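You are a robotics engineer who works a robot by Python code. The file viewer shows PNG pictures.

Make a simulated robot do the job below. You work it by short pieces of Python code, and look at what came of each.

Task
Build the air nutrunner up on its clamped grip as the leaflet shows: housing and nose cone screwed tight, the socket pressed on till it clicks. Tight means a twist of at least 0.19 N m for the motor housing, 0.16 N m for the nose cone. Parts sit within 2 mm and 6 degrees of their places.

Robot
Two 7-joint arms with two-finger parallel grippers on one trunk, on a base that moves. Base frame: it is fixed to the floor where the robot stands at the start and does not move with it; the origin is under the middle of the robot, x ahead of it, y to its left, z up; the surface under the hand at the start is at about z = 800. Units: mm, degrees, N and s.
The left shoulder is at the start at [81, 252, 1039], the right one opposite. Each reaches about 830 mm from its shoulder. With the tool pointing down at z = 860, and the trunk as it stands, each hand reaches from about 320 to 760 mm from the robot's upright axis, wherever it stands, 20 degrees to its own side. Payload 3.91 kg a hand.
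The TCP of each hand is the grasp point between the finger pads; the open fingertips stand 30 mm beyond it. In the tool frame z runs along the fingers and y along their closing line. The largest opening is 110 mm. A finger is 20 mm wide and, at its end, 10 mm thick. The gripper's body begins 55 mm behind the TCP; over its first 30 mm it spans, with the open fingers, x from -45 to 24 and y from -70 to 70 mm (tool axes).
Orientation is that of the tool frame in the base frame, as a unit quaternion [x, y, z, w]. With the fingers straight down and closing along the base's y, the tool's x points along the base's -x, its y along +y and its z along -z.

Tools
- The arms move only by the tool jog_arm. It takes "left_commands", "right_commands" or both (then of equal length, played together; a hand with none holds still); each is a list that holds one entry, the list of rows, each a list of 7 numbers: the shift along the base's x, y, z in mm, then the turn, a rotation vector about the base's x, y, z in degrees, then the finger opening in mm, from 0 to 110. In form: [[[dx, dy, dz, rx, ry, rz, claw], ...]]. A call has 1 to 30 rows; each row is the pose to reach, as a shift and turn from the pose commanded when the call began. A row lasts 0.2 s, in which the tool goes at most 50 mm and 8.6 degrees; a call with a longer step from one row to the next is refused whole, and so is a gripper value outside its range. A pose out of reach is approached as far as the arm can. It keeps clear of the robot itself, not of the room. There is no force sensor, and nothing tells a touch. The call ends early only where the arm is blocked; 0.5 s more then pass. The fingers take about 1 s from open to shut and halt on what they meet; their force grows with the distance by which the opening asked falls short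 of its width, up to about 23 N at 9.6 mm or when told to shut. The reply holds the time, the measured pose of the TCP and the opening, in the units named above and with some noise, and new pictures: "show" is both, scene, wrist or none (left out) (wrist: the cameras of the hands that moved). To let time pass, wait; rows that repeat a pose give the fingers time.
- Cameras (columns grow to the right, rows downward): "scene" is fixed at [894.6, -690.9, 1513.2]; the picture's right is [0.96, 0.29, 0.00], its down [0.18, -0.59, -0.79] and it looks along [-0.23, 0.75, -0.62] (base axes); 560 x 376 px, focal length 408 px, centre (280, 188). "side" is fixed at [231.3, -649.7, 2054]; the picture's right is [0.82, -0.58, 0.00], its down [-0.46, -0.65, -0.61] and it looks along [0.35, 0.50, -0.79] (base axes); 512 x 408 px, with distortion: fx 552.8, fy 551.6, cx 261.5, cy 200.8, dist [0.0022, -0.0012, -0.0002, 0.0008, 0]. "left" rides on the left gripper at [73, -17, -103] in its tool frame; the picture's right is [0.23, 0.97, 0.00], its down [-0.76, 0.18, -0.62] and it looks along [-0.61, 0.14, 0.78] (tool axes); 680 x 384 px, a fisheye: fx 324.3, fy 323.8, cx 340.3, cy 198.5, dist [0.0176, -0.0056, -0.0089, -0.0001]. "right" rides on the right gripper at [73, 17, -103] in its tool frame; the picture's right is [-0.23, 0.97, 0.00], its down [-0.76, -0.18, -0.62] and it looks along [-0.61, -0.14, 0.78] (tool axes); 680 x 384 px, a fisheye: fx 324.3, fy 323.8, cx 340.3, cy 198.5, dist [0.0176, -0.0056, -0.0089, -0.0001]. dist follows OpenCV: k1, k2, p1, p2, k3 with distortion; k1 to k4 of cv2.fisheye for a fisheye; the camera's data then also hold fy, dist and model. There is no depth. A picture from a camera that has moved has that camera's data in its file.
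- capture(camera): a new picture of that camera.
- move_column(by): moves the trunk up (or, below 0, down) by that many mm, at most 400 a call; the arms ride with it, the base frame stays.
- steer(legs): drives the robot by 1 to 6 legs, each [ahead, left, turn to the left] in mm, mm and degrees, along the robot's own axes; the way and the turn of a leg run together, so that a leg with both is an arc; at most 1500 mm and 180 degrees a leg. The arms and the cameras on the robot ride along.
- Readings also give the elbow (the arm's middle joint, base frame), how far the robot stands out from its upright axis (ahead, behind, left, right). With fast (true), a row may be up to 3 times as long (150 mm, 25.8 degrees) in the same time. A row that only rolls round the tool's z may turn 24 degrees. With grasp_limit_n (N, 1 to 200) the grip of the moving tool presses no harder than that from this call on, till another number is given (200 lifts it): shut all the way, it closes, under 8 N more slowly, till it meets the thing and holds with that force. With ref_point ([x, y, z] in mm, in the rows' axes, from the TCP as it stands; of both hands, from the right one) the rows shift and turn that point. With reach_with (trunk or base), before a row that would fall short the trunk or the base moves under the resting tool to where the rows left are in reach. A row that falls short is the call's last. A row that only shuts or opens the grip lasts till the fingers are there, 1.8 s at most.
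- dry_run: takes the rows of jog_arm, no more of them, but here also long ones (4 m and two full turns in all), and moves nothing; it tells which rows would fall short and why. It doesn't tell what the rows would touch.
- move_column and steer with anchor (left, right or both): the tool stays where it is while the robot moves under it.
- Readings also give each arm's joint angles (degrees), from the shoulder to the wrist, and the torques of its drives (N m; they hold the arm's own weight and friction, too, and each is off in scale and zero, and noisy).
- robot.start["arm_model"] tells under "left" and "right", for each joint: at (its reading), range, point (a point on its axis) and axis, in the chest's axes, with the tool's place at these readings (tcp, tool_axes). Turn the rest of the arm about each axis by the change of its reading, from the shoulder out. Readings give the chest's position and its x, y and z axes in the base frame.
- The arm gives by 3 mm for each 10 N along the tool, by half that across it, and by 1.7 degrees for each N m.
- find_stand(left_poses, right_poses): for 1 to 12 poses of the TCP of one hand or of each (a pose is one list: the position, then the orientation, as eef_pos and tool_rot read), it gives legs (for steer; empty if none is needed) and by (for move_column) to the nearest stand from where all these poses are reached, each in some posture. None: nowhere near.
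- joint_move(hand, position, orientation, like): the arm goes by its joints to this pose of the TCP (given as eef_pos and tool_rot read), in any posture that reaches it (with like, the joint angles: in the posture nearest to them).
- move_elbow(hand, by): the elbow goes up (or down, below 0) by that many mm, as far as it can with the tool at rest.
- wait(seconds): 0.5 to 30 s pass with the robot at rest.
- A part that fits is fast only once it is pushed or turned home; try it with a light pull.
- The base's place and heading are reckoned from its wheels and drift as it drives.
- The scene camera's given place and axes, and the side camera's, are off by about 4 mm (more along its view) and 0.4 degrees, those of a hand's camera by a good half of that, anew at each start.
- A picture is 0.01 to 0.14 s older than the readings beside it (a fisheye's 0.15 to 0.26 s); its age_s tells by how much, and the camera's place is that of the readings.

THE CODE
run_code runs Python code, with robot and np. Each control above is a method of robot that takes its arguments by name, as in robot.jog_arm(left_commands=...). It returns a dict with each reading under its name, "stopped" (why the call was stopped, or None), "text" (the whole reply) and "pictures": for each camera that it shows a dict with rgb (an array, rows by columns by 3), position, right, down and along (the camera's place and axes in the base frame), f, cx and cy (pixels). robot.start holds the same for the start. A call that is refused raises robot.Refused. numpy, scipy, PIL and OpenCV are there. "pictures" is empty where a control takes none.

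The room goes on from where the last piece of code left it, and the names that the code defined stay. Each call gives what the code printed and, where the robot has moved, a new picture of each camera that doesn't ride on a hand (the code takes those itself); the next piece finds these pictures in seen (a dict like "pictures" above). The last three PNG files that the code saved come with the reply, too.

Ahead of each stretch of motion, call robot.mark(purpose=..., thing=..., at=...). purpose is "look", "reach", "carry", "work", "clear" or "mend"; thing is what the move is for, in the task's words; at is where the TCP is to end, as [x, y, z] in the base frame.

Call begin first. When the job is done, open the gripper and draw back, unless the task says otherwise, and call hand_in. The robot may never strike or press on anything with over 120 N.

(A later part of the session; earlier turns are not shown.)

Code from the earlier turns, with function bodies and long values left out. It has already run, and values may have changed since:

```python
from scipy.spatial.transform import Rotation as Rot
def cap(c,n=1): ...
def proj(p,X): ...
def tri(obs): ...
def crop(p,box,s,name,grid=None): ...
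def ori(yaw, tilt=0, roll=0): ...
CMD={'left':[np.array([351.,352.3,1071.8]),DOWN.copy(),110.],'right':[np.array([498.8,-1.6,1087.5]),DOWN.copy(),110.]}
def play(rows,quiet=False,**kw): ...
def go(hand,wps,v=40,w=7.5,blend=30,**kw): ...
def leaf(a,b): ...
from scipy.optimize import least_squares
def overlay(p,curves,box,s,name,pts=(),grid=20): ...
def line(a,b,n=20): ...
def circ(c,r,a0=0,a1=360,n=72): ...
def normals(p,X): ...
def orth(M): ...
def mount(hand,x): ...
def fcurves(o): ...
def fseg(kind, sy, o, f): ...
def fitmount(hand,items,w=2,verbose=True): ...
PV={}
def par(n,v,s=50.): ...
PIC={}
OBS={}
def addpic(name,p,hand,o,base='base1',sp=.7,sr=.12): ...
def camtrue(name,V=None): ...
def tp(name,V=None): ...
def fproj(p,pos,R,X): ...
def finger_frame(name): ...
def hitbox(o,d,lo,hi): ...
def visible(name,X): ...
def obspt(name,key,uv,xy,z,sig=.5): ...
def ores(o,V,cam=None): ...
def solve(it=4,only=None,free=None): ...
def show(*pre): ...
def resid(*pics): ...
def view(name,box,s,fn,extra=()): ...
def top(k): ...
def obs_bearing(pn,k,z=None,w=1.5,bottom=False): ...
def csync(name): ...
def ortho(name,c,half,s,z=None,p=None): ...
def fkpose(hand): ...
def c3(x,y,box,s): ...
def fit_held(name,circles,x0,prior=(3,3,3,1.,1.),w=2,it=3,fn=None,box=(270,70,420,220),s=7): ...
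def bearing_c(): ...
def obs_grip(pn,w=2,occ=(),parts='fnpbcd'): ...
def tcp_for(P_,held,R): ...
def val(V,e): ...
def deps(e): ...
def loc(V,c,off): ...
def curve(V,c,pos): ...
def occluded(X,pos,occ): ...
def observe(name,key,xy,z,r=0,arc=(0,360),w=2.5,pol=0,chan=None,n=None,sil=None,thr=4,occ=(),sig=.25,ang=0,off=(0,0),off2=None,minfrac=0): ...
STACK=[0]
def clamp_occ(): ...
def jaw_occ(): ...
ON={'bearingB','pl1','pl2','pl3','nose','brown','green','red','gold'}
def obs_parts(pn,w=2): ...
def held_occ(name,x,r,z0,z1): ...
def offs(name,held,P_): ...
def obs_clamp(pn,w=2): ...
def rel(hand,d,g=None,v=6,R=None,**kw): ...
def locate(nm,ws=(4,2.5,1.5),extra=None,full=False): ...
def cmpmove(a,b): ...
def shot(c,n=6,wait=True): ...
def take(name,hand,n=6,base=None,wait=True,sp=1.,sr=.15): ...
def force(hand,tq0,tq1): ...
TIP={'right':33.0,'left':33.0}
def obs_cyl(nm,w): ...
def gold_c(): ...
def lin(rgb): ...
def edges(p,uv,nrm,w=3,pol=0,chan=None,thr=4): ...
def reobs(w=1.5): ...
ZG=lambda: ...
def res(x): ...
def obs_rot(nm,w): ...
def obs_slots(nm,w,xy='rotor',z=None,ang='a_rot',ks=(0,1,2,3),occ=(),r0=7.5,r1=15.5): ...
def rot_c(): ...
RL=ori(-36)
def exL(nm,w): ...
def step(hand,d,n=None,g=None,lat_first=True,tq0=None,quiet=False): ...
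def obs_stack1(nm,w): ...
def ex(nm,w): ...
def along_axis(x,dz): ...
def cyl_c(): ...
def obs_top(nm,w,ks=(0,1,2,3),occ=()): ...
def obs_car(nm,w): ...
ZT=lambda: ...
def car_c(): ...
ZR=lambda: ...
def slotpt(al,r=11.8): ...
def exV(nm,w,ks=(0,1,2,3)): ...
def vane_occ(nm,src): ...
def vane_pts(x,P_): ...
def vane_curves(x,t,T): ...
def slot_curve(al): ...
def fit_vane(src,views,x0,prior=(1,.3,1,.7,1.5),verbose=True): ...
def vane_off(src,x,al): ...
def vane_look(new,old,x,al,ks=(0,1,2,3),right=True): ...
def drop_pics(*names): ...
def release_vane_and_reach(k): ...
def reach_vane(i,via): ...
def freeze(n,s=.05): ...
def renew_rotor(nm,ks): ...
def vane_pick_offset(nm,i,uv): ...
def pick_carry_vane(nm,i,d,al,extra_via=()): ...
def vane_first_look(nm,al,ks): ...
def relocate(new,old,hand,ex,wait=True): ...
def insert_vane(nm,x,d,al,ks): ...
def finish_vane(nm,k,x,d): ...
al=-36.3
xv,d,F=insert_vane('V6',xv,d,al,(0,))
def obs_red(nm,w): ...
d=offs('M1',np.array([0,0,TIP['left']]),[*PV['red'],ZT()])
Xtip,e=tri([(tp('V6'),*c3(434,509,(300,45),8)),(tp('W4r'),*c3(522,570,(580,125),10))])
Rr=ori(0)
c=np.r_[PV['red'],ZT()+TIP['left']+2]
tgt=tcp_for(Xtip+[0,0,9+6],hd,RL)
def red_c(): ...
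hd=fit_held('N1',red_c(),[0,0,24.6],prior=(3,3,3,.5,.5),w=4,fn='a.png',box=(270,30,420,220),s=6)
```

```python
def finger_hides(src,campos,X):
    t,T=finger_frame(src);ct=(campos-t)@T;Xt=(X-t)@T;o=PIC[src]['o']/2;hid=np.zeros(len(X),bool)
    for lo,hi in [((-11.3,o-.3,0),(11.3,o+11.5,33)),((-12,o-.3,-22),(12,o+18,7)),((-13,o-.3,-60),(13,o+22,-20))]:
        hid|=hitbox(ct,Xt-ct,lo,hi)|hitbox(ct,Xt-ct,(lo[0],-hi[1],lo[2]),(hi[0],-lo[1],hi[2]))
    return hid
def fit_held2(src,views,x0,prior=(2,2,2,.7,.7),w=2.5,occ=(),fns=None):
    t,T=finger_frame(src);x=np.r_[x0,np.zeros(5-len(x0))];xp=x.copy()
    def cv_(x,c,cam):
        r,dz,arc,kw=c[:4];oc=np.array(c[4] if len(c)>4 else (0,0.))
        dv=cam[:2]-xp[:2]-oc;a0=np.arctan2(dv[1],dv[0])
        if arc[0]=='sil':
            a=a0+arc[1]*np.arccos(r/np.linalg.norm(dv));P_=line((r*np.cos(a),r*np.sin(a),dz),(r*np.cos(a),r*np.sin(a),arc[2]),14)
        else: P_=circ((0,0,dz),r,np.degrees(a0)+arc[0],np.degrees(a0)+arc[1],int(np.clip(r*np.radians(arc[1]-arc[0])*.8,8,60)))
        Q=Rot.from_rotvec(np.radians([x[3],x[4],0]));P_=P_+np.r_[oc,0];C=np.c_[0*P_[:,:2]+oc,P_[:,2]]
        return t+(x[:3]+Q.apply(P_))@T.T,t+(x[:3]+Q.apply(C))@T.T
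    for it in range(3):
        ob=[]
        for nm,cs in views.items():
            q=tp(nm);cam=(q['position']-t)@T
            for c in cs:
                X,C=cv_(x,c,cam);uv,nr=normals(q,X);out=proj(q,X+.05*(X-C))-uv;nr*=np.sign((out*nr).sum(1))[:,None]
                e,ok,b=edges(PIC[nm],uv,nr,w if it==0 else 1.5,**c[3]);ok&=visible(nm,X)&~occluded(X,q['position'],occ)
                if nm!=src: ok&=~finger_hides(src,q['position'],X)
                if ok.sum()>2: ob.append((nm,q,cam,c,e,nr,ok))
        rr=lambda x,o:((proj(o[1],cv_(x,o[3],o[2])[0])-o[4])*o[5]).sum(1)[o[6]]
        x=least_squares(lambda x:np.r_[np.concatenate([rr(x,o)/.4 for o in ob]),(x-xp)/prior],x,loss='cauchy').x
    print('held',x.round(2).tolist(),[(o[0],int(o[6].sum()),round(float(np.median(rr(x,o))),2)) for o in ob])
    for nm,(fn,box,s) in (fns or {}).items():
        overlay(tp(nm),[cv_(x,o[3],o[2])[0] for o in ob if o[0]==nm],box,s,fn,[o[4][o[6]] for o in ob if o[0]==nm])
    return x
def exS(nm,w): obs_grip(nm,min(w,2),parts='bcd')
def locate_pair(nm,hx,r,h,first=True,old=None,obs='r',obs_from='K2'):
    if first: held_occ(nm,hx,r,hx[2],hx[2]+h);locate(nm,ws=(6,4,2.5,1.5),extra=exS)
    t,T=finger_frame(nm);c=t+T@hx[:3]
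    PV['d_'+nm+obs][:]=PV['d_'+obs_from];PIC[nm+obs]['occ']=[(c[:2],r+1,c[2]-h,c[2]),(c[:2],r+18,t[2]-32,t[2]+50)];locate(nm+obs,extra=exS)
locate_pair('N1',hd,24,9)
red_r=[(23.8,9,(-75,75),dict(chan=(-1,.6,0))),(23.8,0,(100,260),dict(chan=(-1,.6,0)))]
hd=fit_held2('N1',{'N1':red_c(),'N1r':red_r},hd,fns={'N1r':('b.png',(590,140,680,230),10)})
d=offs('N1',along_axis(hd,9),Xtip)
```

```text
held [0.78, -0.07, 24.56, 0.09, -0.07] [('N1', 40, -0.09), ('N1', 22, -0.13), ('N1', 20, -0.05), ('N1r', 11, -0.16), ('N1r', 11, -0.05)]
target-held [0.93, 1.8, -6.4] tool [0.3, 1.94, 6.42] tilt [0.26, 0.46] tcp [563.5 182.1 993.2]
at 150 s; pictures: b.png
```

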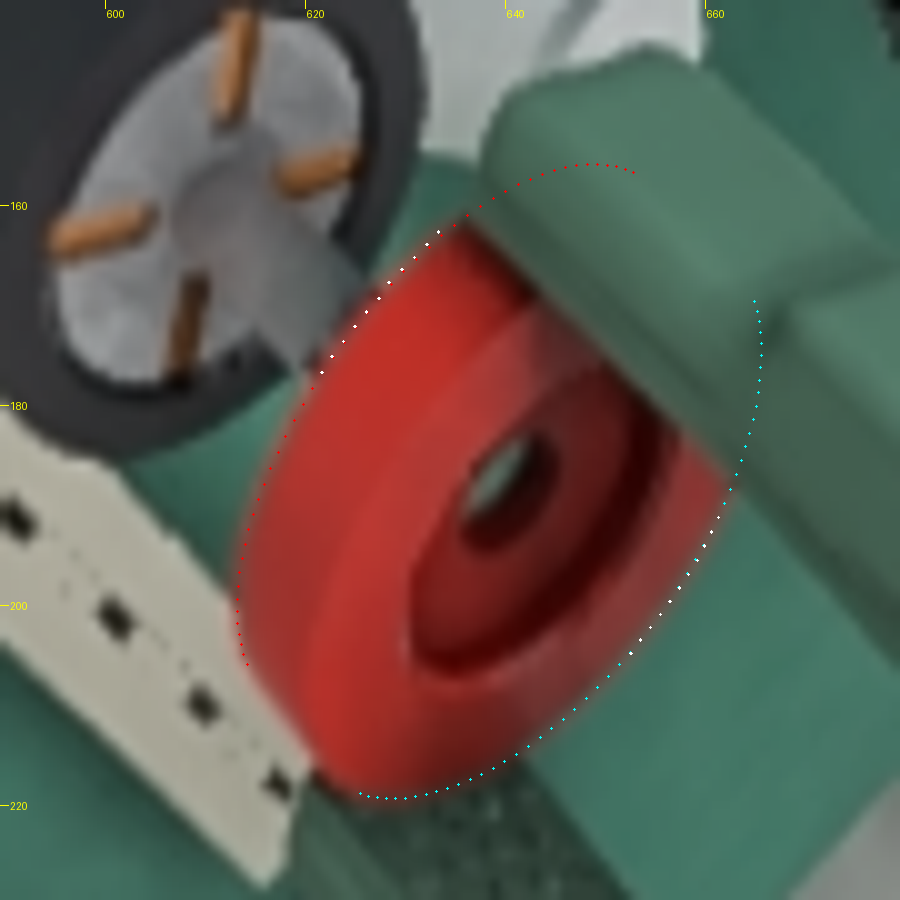

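```python
def approach(hand,nm,d,ptfun,target,gap=1.8,gain=.85,ex=exS,refit=None):
    tq=PIC[nm]['tq']
    m,F=step(hand,[gain*d[0],gain*d[1],d[2]+gap],tq0=tq)
    relocate(nm+'a',nm,hand,ex)
    return offs(nm+'a',ptfun,target)
tq=PIC['N1']['tq']
d=approach('left','N1',d,along_axis(hd,9),Xtip)
m,F=step('left',[.8*d[0],.8*d[1],d[2]-4],n=3,tq0=tq)
relocate('N1b','N1a','left',exS);hd2=fit_held('N1b',red_c(),hd,prior=(1,1,1,1,1),w=2,fn='a.png',box=(270,60,420,220),s=6)
d=offs('N1b',along_axis(hd,9),Xtip);print(force('left',tq,PIC['N1b']['tq']))
```

```text
asked [0.79, 1.53, -4.6] moved [2.47, 2.09, -3.28] force [ 0.4 -0.4  0.8]
vision [ 2.34  2.23 -4.01] fk [ 2.38  2.07 -3.91] read [ 2.2  2.8 -3.4] cam [ 3.   2.3 -3.7] cmd [ 0.79  1.53 -4.6 ]
target-held [-1.4, -0.43, -2.39] tool [0.88, -1.19, 2.38] tilt [0.25, 0.44] tcp [565.8 184.3 989.2]
asked [-1.12, -0.34, -6.39] moved [-0.69, -0.53, -6.83] force [-0.1  0.8  0.9]
vision [-0.91 -0.45 -6.94] fk [-0.69 -0.49 -6.83] read [-0.5 -1.7 -6.9] cam [-1.4 -0.4 -7.1] cmd [-1.12 -0.34 -6.39]
held [0.75, 0.04, 24.68, 1.2, -0.35] [(52, -0.01), (24, -0.03), (25, 0.07)]
target-held [-0.47, 0.0, 4.55] tool [0.39, -0.23, -4.55] tilt [0.22, 0.48] tcp [564.9 183.8 982.2]
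[-0.1  1.1  0.2]
at 153 s; pictures: scene, side, a.png
```

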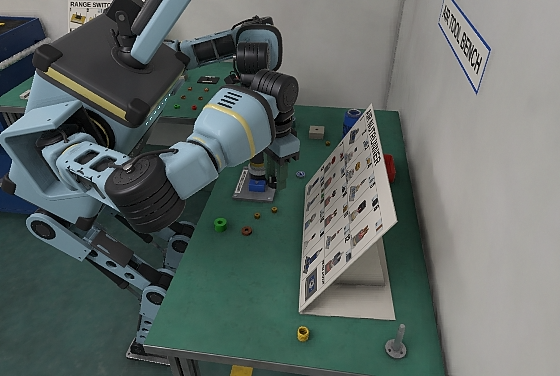

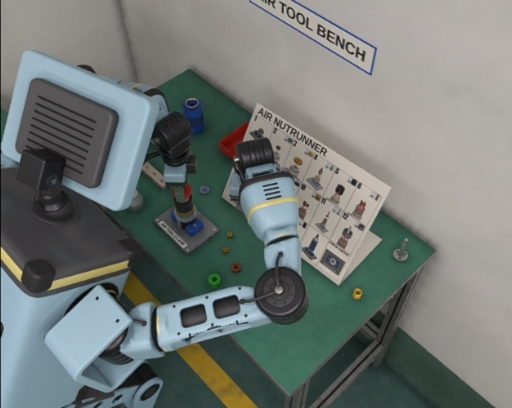

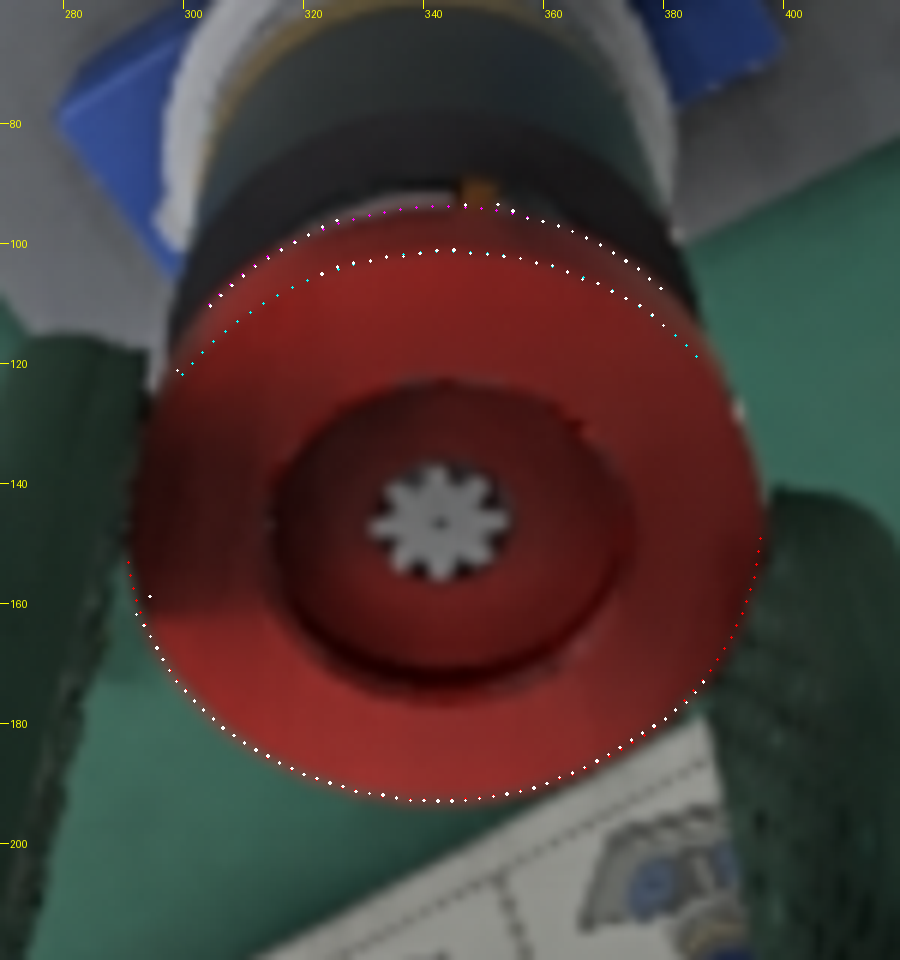

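```python
ZC=lambda: ZG()+PV['h_cylS'][0]
d=offs('N1b',along_axis(hd,9),[*PV['grip'],ZC()])
m,F=step('left',[.5*d[0],.5*d[1],d[2]+.3],n=6,tq0=tq)
relocate('N1c','N1b','left',exS)
d=offs('N1c',along_axis(hd,9),[*PV['grip'],ZC()]);print(force('left',tq,PIC['N1c']['tq']))
take('N1cr','right',wait=False);crop(PIC['N1cr'],(560,100,680,220),8,'b.png',20)
```

```text
target-held [-0.12, -0.72, -22.32] tool [-0.37, -0.86, 22.31] tilt [0.22, 0.48] tcp [564.9 183.8 982.2]
asked [-0.06, -0.36, -22.02] moved [0.64, -1.23, -22.59] force [1.5 0.3 0.3]
vision [  0.27  -1.02 -21.49] fk [  0.58  -0.9  -22.48] read [  0.9  -1.5 -22. ] cam [  0.1  -1.3 -22.6] cmd [ -0.06  -0.36 -22.02]
target-held [-0.4, 0.26, -0.84] tool [0.48, -0.04, 0.84] tilt [0.24, 0.54] tcp [565.2 182.8 960.7]
[ 1.1  0.5 -0.7]
at 155 s; pictures: scene, side, b.png
```

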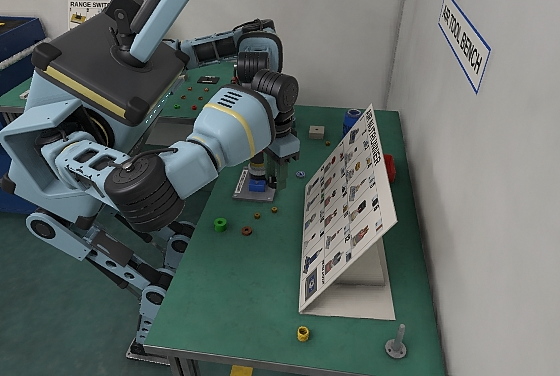

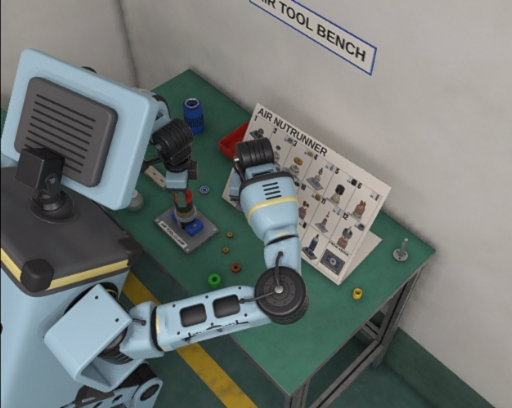

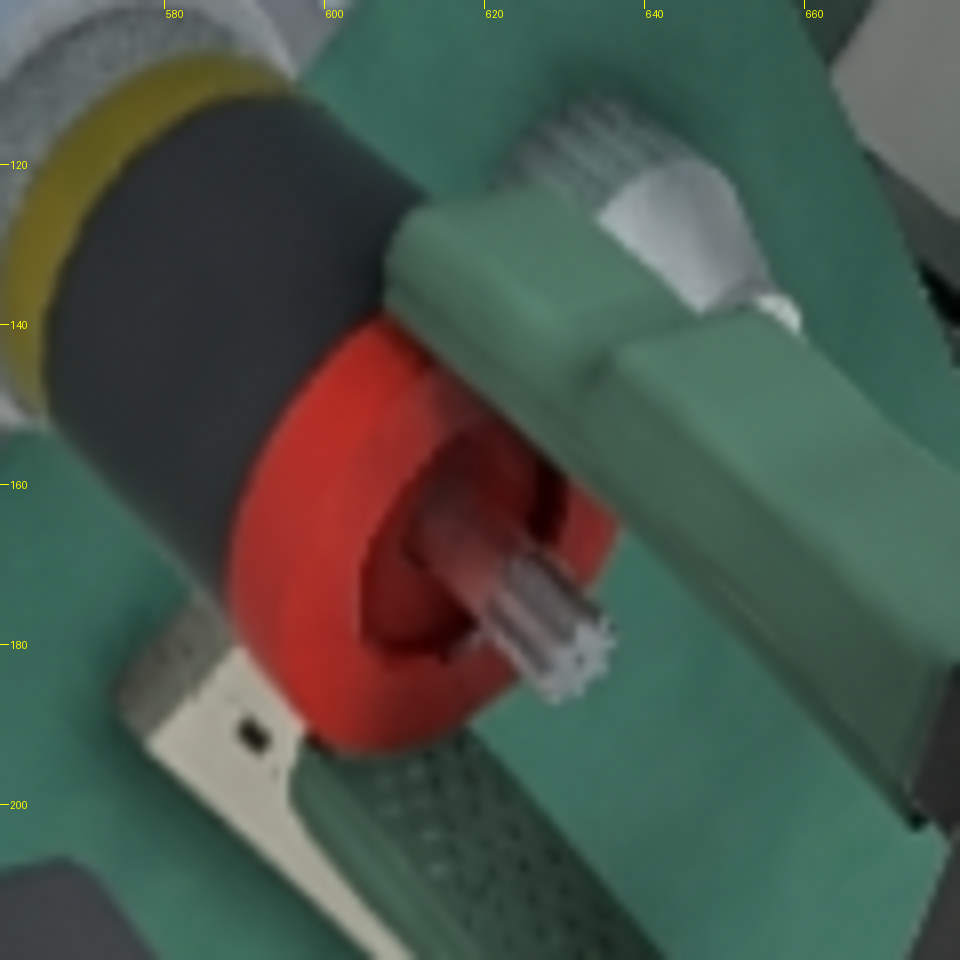

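```python
m,F=step('left',[-.2,.1,-.7],n=1,tq0=tq)
c=CMD['left'][0].copy();Rr=CMD['left'][1]
robot.mark(purpose='clear',thing='front end plate (red)',at=(c+[0,0,38]).tolist())
r=play({'left':[(c,Rr,49),(c,Rr,56),(c+[0,0,5],Rr,60),(c+[0,0,22],Rr,60),(c+[0,0,38],Rr,58)]},quiet=True)
STACK[0]=56
relocate('N2','N1c','left',None);PIC['N2']['occ']=[];locate('N2',extra=exS)
take('N2r','right',wait=False);PV['d_N2r'][:]=PV['d_K2'];locate('N2r',extra=exS)
par('redS',PV['grip'],1.5);par('h_redS',55.4,1)
def obs_redS(nm,w):
    z=top('grip')+('h_redS',);oc=[(Xtip[:2],6,930,954)]
    observe(nm,'RS','redS',z,'r_red',arc=(90,270),w=w,chan=(-1,.6,0),occ=oc);observe(nm,'RSb','redS',z+(-9.,),'r_red',arc=(-50,50),w=w,chan=(-1,.6,0),sig=.4)
for w in (2.5,1.5):
    for nm in('N2','N2r'): obs_redS(nm,w)
    solve(2,only=['N2','N2r'],free=['redS','h_redS','d_N2','d_N2r'])
show('redS','h_redS','grip')
view('N2',(290,50,400,170),8,'a.png');view('N2r',(575,120,665,210),10,'b.png')
csync('N2')
tgt=np.r_[PV['bearingB'],ZT()+TIP['left']+8]
robot.mark(purpose='reach',thing='front bearing',at=(tgt-[0,0,5]).tolist())
wp=[([640,245,990],ori(-15),44,35),(tgt+[0,0,50],ori(-5),40,40),(tgt,None,38,20)]
r=go('left',wp,blend=30)
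take('O1','left')
locate('O1',ws=(6,4,2.5,1.5),extra=lambda nm,w:obs_bearing(nm,'bearingB',top('bearingA'),w=w),full=True);resid('O1')
view('O1',(0,0,680,260),2,'c.png')
d=offs('O1',np.array([0,0,TIP['left']]),[*PV['bearingB'],ZT()]);show('h_bearingA','d_O1')
```

```text
asked [-0.2, 0.1, -0.7] moved [0.24, -0.29, -0.59] force [0.4 0.4 0.9]
grip [564.25, 183.78] +- [0.21, 0.24]
redS [564.56, 183.62] +- [0.13, 0.14]
h_redS [55.15] +- [0.16]
left t 160.2 pos [666.6 259.5 836.8] meas-cmd [1.93, -1.89, -3.19] drot [-0.12, -0.11, -0.16] open 37.8 q [124.0, 18.0, -94.0, 85.0, -89.0, 86.0, -128.0]
('O1', 'plate0') 7 0.08 0.17; ('O1', 'plate1') 24 -0.25 0.62; ('O1', 'bolt1') 21 -0.14 0.26; ('O1', 'bBo') 69 0.06 0.15; ('O1', 'pl2h') 12 0.14 0.41; ('O1', 'pl3h') 12 0.17 0.25; ('O1', 'bearingBo') 69 0.06 0.15; ('O1', 'bearingBb1') 59 0.02 0.21; ('O1', 'bearingBb2') 38 0.03 0.17; ('O1', 'bearingBb3') 28 -0.08 0.48; 
target-held [0.27, 1.11, -7.71] tool [-0.16, 1.18, 7.71] tilt [0.03, -0.33] tcp [664.2 260.4 839.7]
h_bearingA [9.09] +- [0.2]
d_O1 [-0.2, -1.2, -0.53, -0.06, 0.07, 0.01] +- [0.28, 0.27, 0.28, 0.06, 0.13, 0.05]
at 161 s; pictures: scene, side, a.png, b.png, c.png
```

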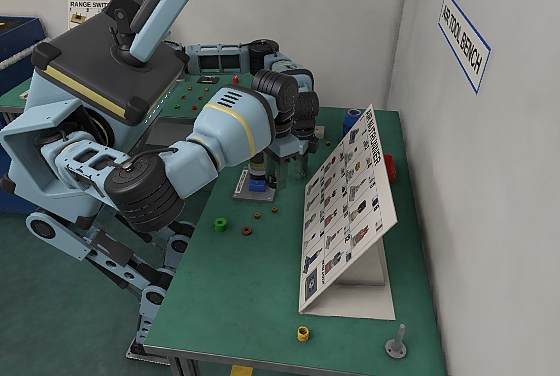

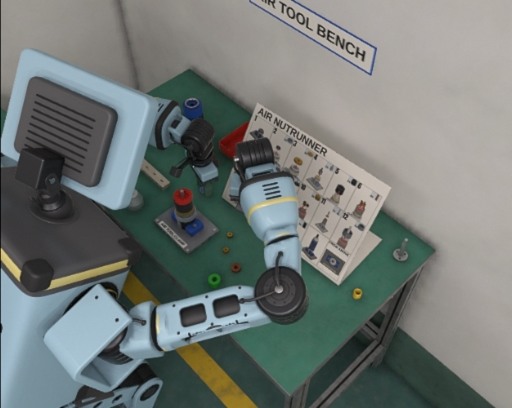

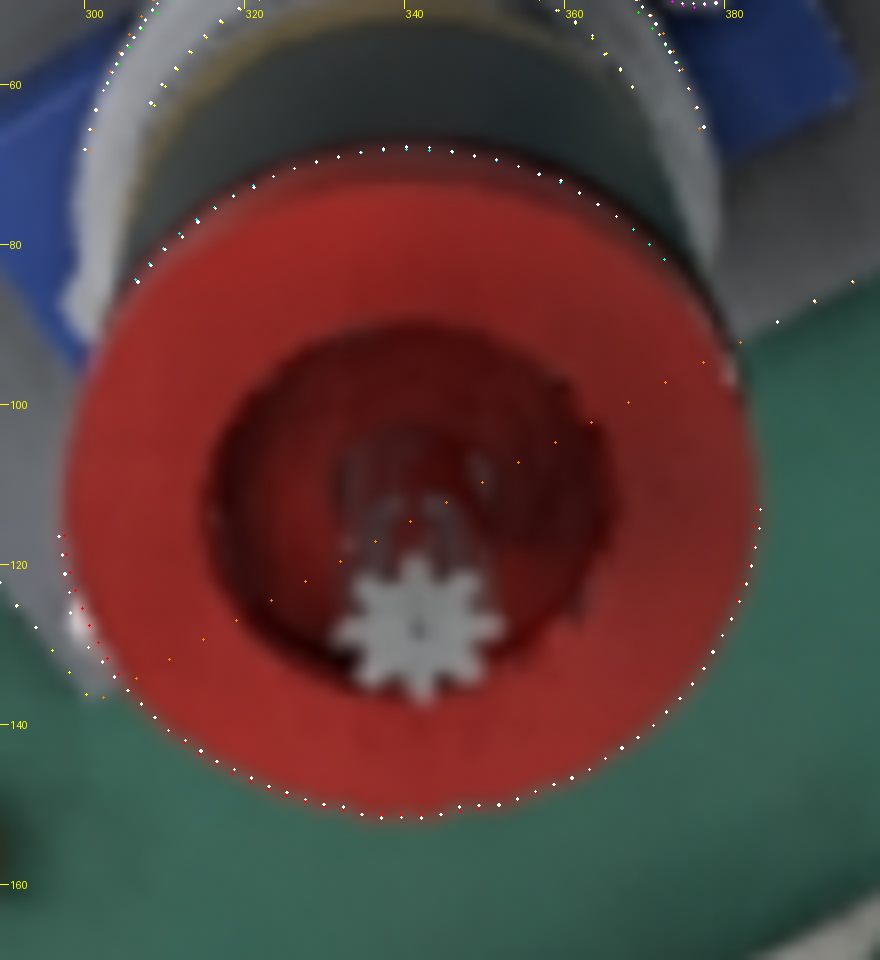

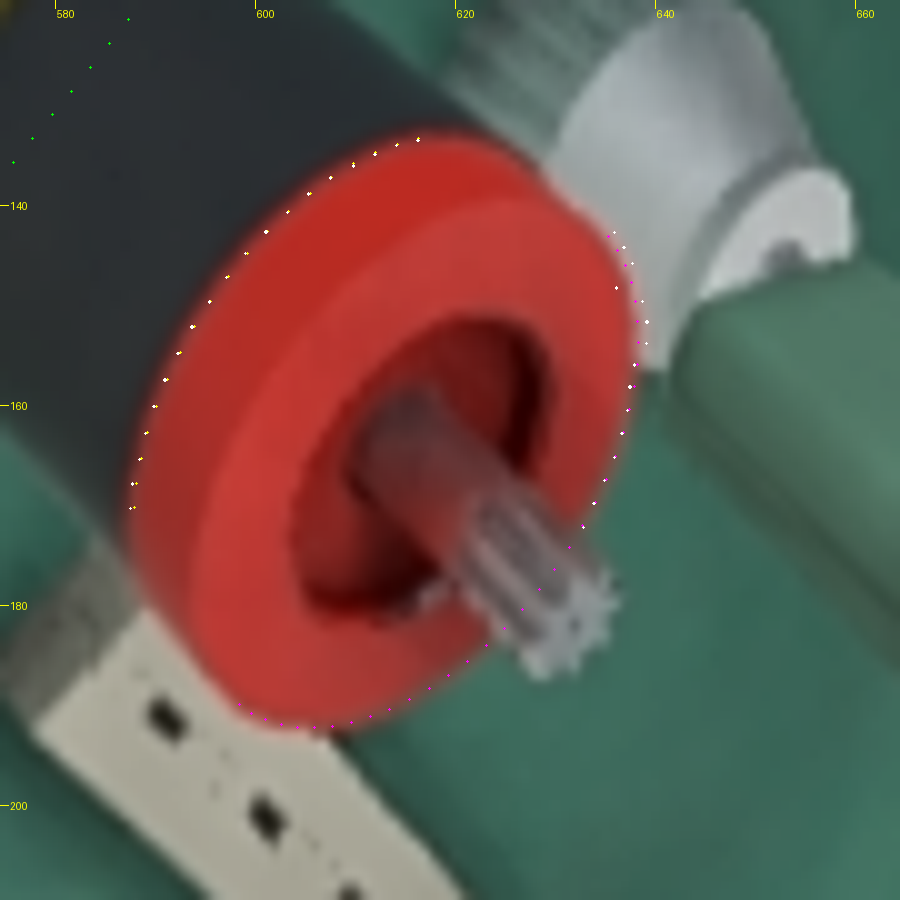

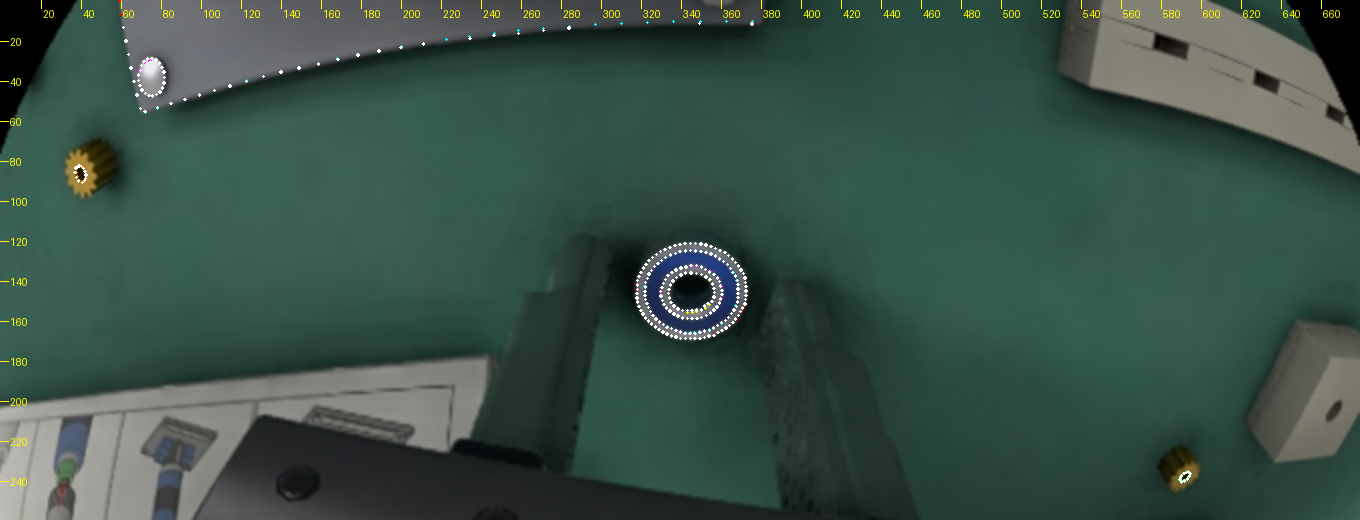

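```python
Xtip,e=tri([(tp('N2'),*c3(417,630,(290,50),8)),(tp('N2r'),*c3(574,625,(575,120),10))]);print(Xtip,e,Xtip[2]-ZG(),PV['grip'],PV['redS'])
csync('O1');Rr=ori(-5);c=np.r_[PV['bearingB'],ZT()+TIP['left']+2.8]
r=play({'left':[(c+[0,0,2],Rr,33),(c,Rr,29),(c,Rr,26),(c,Rr,21),(c,Rr,21)]})
ON.discard('bearingB')
hb=np.array([0,0,26.4])
tgt=tcp_for(Xtip+[0,0,8+5],hb,RL)
robot.mark(purpose='carry',thing='front bearing',at=(tgt-[0,0,27]).tolist())
r=go('left',[(c+[0,0,130],ori(-12),None,35),([625,230,1005],ori(-24),None,40),(tgt+[0,0,13],RL,None,35),(tgt,None,None,10)],blend=25)
take('P1','left');take('P1r','right',wait=False)
locate_pair('P1',hb,13,8)
def bear2(): return [(val(PV,'rb1'),0,(0,360),dict(chan=(1,.5,0))),(val(PV,'rb2'),0,(0,360),dict(chan=(-1,-.5,0)))]
hb=fit_held('P1',bear2(),hb,prior=(3,3,3,.3,.3),w=4)
hb=fit_held2('P1',{'P1':bear2(),'P1r':bear2()},hb,fns={'P1r':('b.png',(590,140,680,230),10),'P1':('a.png',(290,70,400,190),8)})
d=offs('P1',along_axis(hb,8),Xtip)
```

```text
[564.1 184.2 953.8] [array([0.3, 0.3]), array([ 0.1, -0.3])] 73.81440835723049 [564.2 183.8] [564.5 183.7]
left t 161.9 pos [666.2 260.8 830.9] meas-cmd [1.76, -0.54, -3.91] drot [0.58, 0.09, 0.41] open 25.2 q [123.0, 18.0, -94.0, 85.0, -90.0, 86.0, -127.0]
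left t 164.3 pos [564.8 184.1 990.6] meas-cmd [0.72, -0.06, -2.56] drot [0.33, -0.11, 0.36] open 25.2 q [138.0, 13.0, -82.0, 99.0, -75.0, 98.0, -138.0]
held [-0.85, 0.19, 26.17, -0.0, -0.16] [(56, -0.03), (40, -0.01)]
held [-0.67, 0.14, 25.85, -0.06, 0.02] [('P1', 49, 0.0), ('P1', 35, 0.04), ('P1r', 4, -0.09), ('P1r', 4, -0.28)]
target-held [0.58, -0.63, -5.03] tool [-0.85, -0.19, 5.02] tilt [-0.03, 0.21] tcp [562.9 184.9 992.6]
at 165 s; pictures: scene, side, b.png, a.png
```

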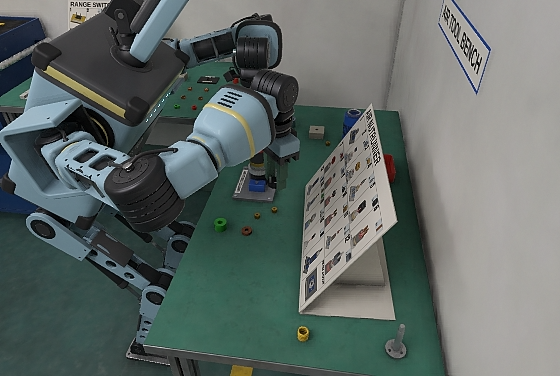

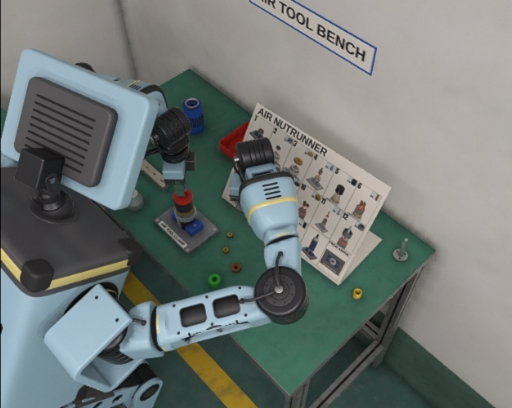

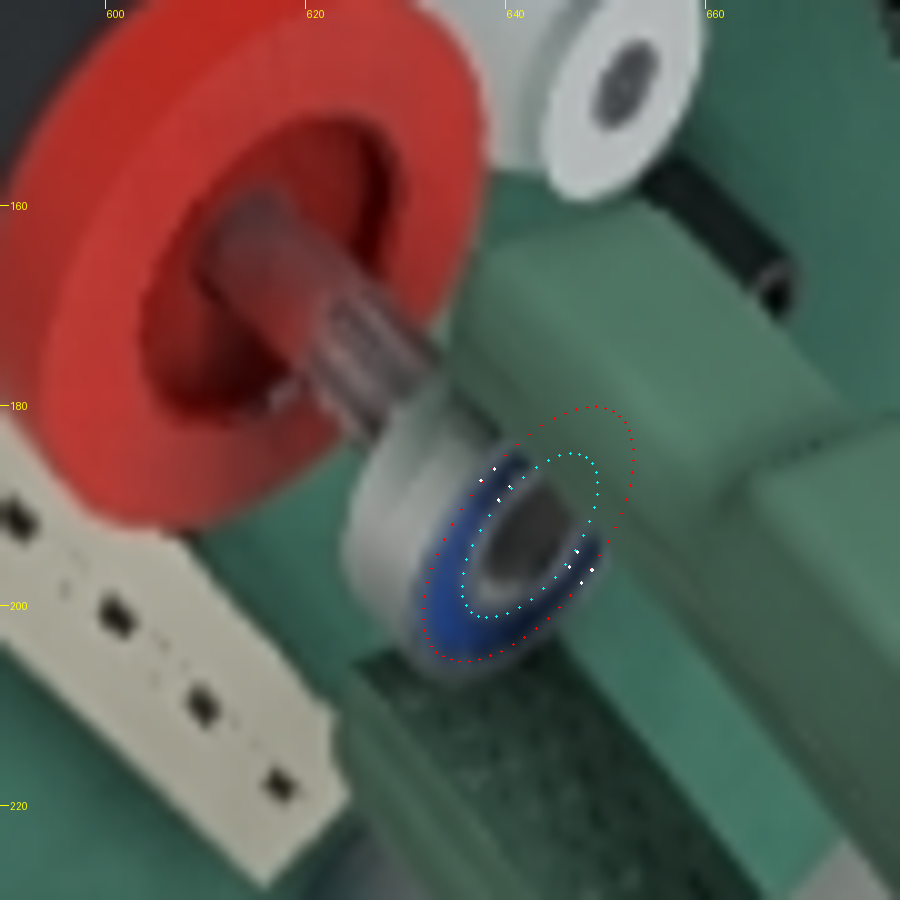

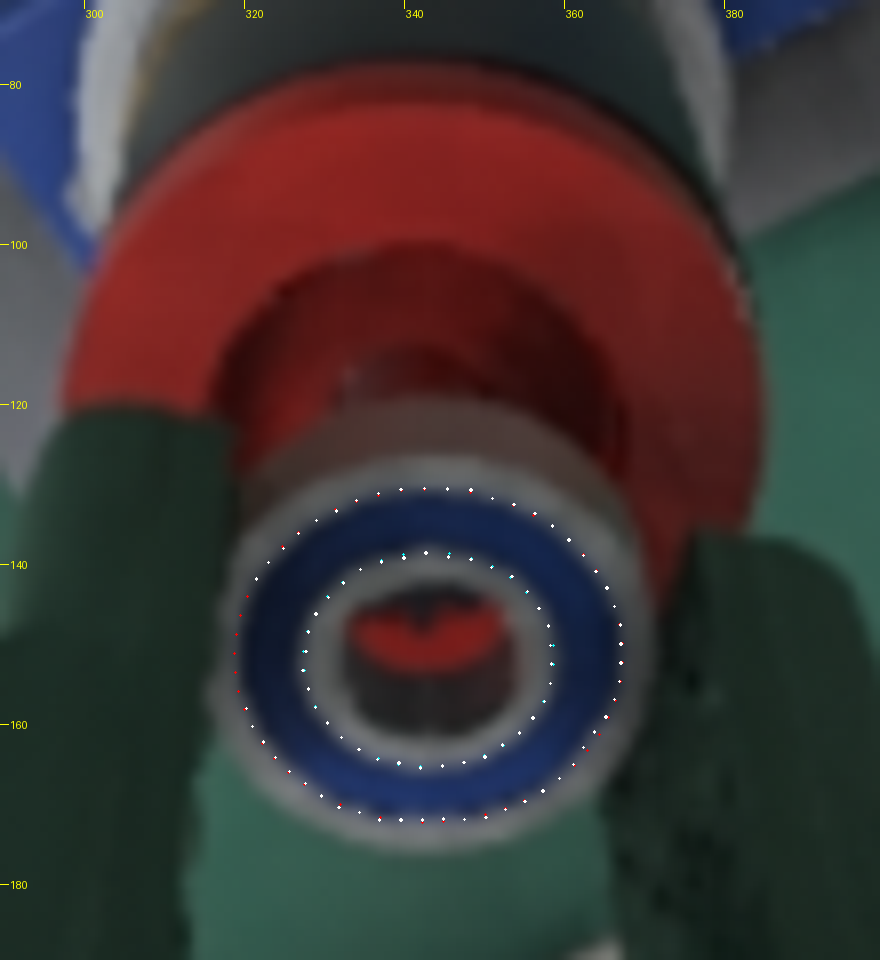

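```python
tq=PIC['P1']['tq']
d=approach('left','P1',d,along_axis(hb,8),Xtip,gain=.7)
m,F=step('left',[.7*d[0],.7*d[1],d[2]-4],n=3,tq0=tq)
relocate('P1b','P1a','left',exS);hb2=fit_held('P1b',bear2(),hb,prior=(1,1,1,1,1),w=2,fn='a.png',box=(280,70,410,200),s=6)
d=offs('P1b',along_axis(hb,8),Xtip);print(force('left',tq,PIC['P1b']['tq']))
```

```text
asked [0.4, -0.44, -3.23] moved [1.05, 0.21, -4.2] force [ 0.4 -1.8 -0.4]
vision [ 1.2   0.33 -3.58] fk [ 1.16  0.31 -4.2 ] read [ 0.8  0.2 -3.4] cam [ 1.9  1.9 -4.4] cmd [ 0.4  -0.44 -3.23]
target-held [-0.58, -0.93, -1.44] tool [-0.08, -1.1, 1.44] tilt [-0.12, 0.15] tcp [564.1 185.3 989. ]
asked [-0.41, -0.65, -5.44] moved [-0.98, -0.46, -5.55] force [-0.2 -1.  -0.4]
vision [-1.1  -0.63 -5.46] fk [-1.08 -0.39 -4.98] read [ 0.8 -0.5 -5. ] cam [-1.8 -1.8 -4.4] cmd [-0.41 -0.65 -5.44]
held [-0.95, 0.22, 26.36, -0.02, -0.65] [(56, -0.0), (40, -0.02)]
target-held [0.49, -0.33, 4.01] tool [-0.58, 0.03, -4.02] tilt [-0.05, 0.19] tcp [563.  184.7 983.6]
[ 1.6 -1.4 -1.3]
at 168 s; pictures: scene, side, a.png
```

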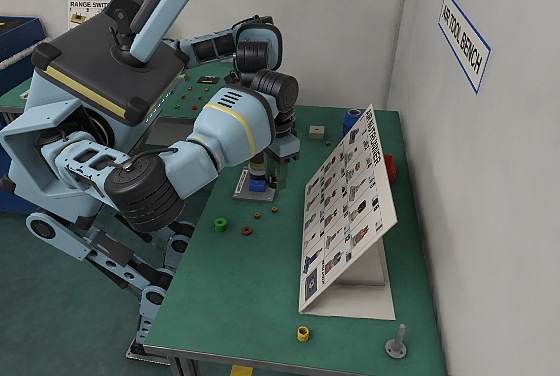

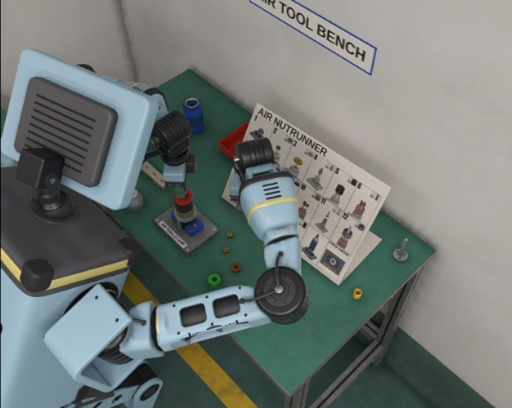

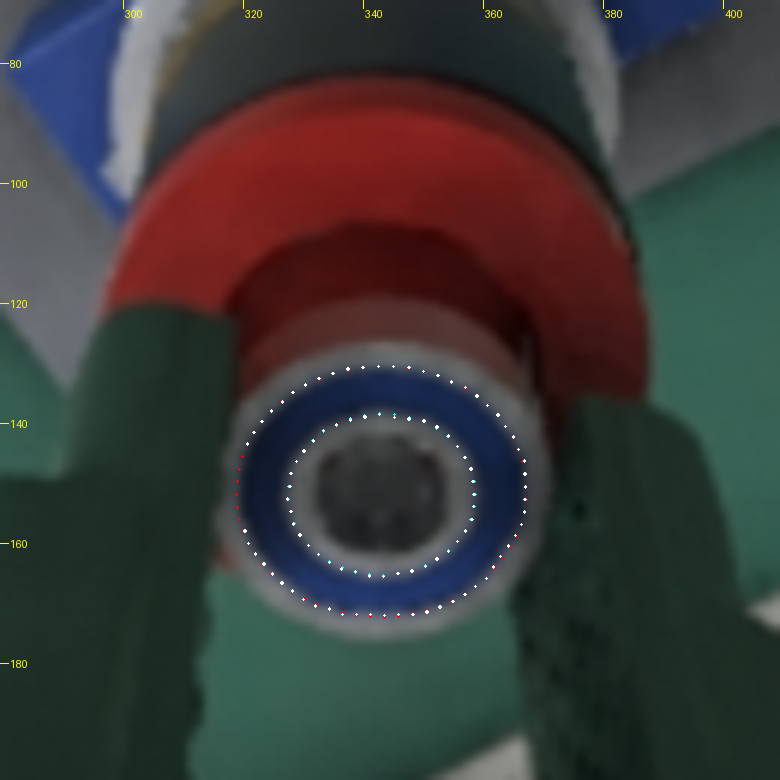

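```python
ZRed=lambda: ZG()+PV['h_redS'][0]
d=offs('P1b',along_axis(hb,8),[*(PV['redS']+PV['grip'])/2,ZRed()])
m,F=step('left',[.7*d[0],.7*d[1],d[2]-1.7],n=5,tq0=tq)
relocate('P1c','P1b','left',exS);hb2=fit_held('P1c',bear2(),hb,prior=(1,1,1,1,1),w=2,fn='a.png',box=(280,70,410,200),s=6)
d=offs('P1c',along_axis(hb,8),[*PV['redS'],ZRed()]);print(force('left',tq,PIC['P1c']['tq']))
```

```text
target-held [0.75, -0.73, -14.71] tool [-1.08, -0.18, 14.71] tilt [-0.05, 0.19] tcp [563.  184.7 983.6]
asked [0.53, -0.51, -16.41] moved [0.04, -0.97, -15.86] force [ 0.9 -1.4 -1.5]
vision [  0.3   -0.7  -15.35] fk [  0.6   -0.72 -14.99] read [ -1.5  -1.7 -16.1] cam [ -0.4  -0.4 -18.1] cmd [  0.53  -0.51 -16.41]
held [-0.81, 0.18, 26.21, -0.01, -0.22] [(52, 0.04), (36, -0.03)]
target-held [0.6, -0.08, 0.64] tool [-0.54, 0.29, -0.64] tilt [-0.05, 0.18] tcp [563.3 183.9 968.2]
[ 1.2 -1.2 -1.3]
at 169 s; pictures: scene, side, a.png
```

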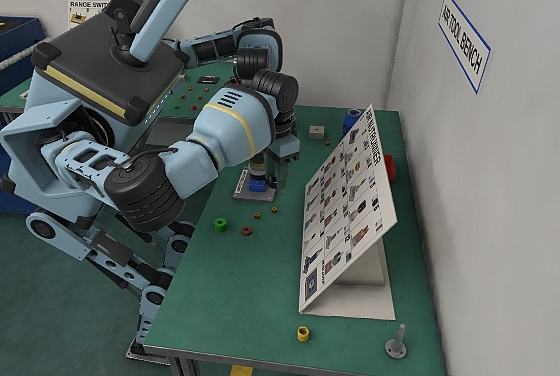

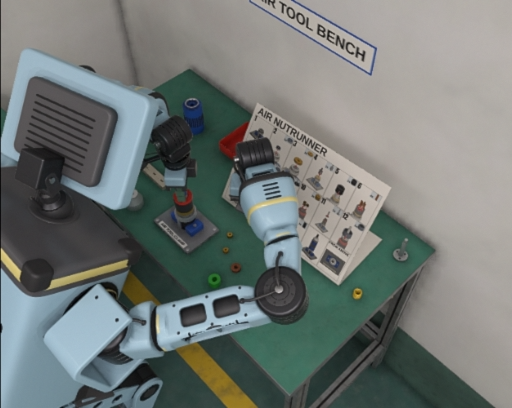

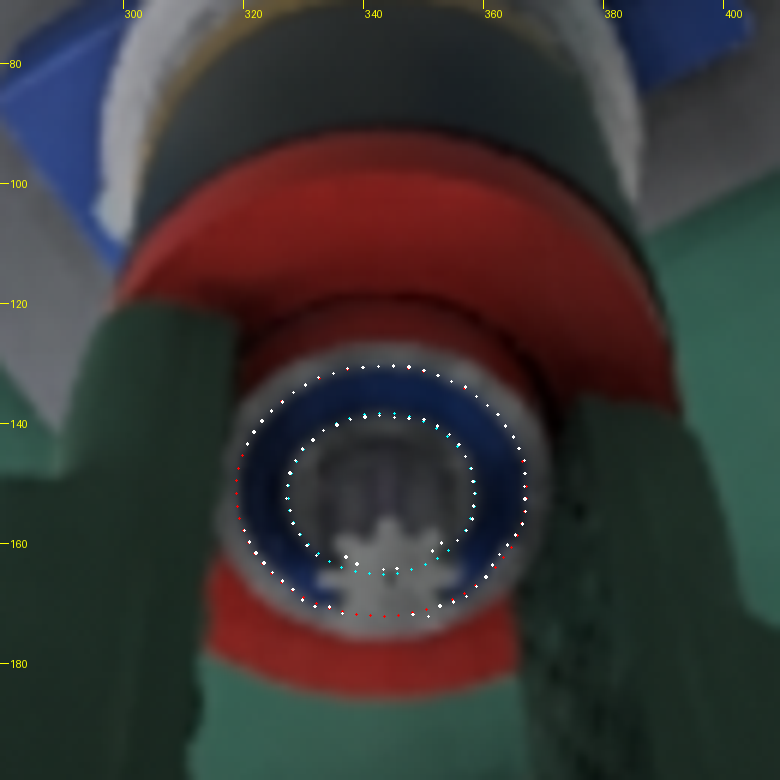

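```python
m,F=step('left',[.35,0,-1.0],n=1,tq0=tq)
c=CMD['left'][0].copy();Rr=CMD['left'][1]
robot.mark(purpose='clear',thing='front bearing',at=(c+[0,0,32]).tolist())
r=play({'left':[(c,Rr,27),(c,Rr,34),(c+[0,0,4],Rr,38),(c+[0,0,18],Rr,40),(c+[0,0,32],Rr,40)]},quiet=True)
STACK[0]=60
relocate('P2','P1c','left',None);PIC['P2']['occ']=[];locate('P2',extra=exS)
take('P2r','right',wait=False);PV['d_P2r'][:]=PV['d_K2'];locate('P2r',extra=exS)
drop_pics('N1a','N1b','N1c','P1a','P1b','P1c')
for k in list(OBS):
    if k[1] in('RS','RSb'): OBS.pop(k)
par('beS',PV['redS'],1.5);par('h_beS',59.2,2)
for w in (3,2,1.5):
    for nm in('P2','P2r'):
        obs_redS(nm,min(w,2));oc=[(Xtip[:2],6,939,954)];z=top('grip')+('h_beS',)
        observe(nm,'B1','beS',z,'rb1',w=w,chan=(1,.5,0),occ=oc);observe(nm,'B2','beS',z,'rb2',w=w,chan=(-1,-.5,0),occ=oc)
    solve(2,only=['P2','P2r'],free=['redS','h_redS','beS','h_beS','d_P2','d_P2r'])
show('redS','h_redS','beS','h_beS','grip')
view('P2',(290,50,400,170),8,'a.png');view('P2r',(575,120,665,210),10,'b.png')
```

```text
asked [0.35, 0.0, -1.0] moved [0.21, 0.41, -1.2] force [ 1.3 -1.2  0.1]
grip [564.18, 183.83] +- [0.2, 0.23]
redS [564.24, 183.84] +- [0.12, 0.14]
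h_redS [55.24] +- [0.16]
beS [564.71, 183.95] +- [0.12, 0.15]
h_beS [59.64] +- [0.17]
at 172 s; pictures: scene, side, a.png, b.png
```

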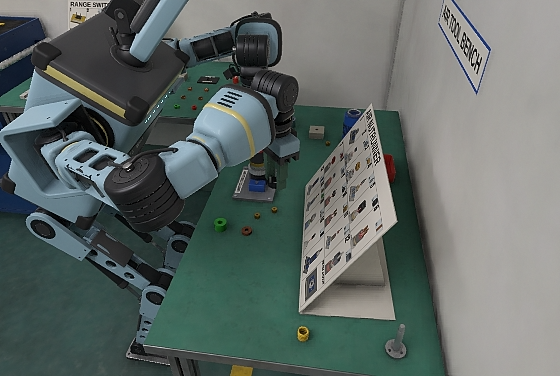

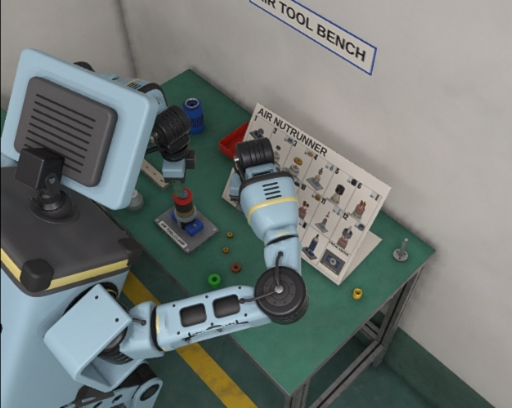

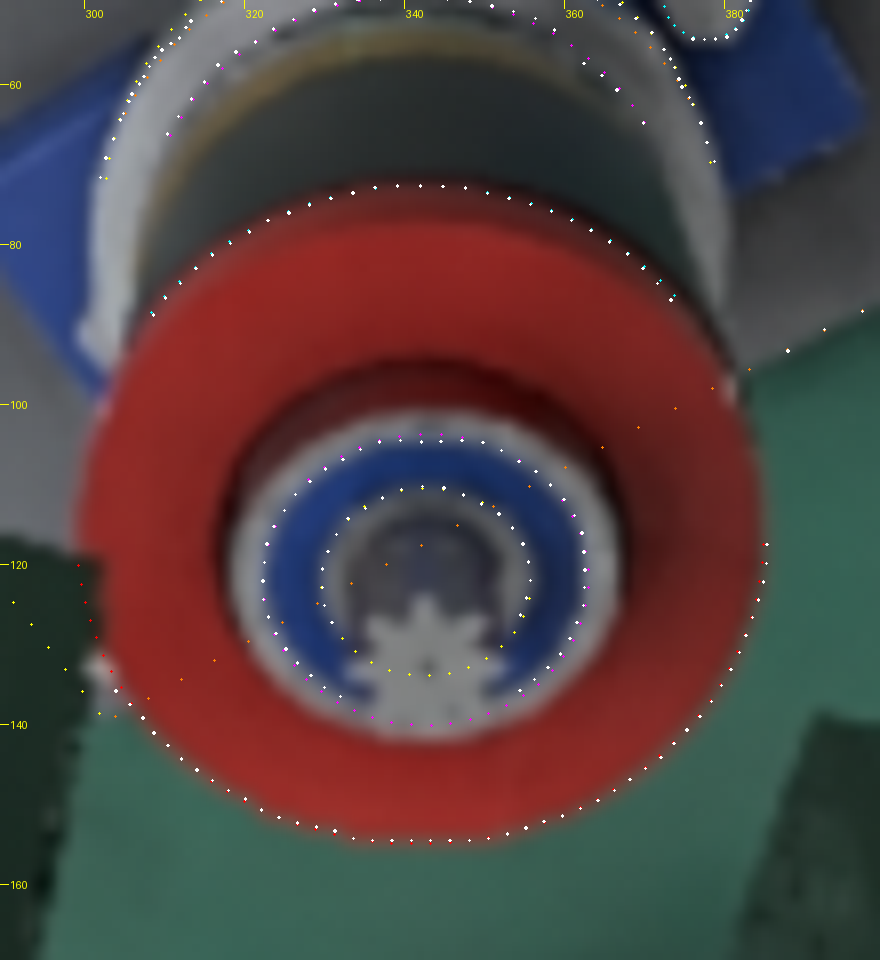

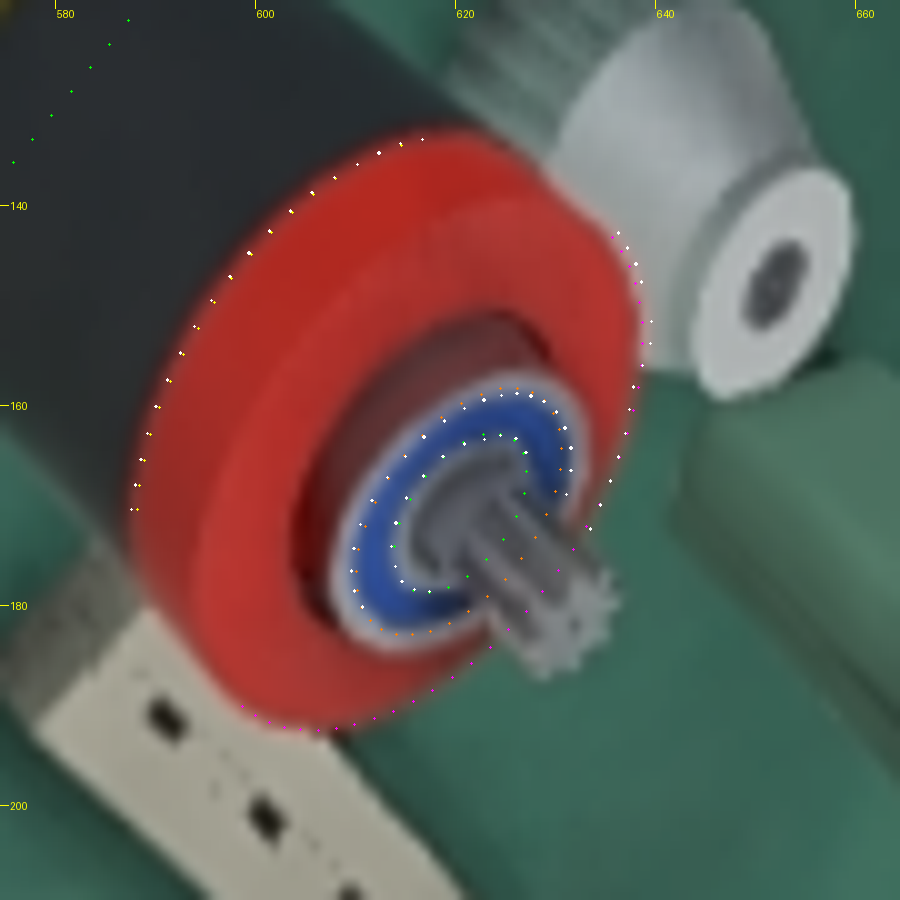

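```python
from PIL import Image
a=cap('scene',4);b=cap('side',4)
Image.fromarray(a['rgb'].astype(np.uint8)).resize((1120,752),Image.LANCZOS).save('scene.png')
Image.fromarray(b['rgb'].astype(np.uint8)).resize((1024,816),Image.LANCZOS).save('side.png')
Image.fromarray(PIC['P2']['rgb'].astype(np.uint8)).resize((1360,768),Image.LANCZOS).save('p2.png')
```

```text
at 172 s; pictures: scene.png, side.png, p2.png
```

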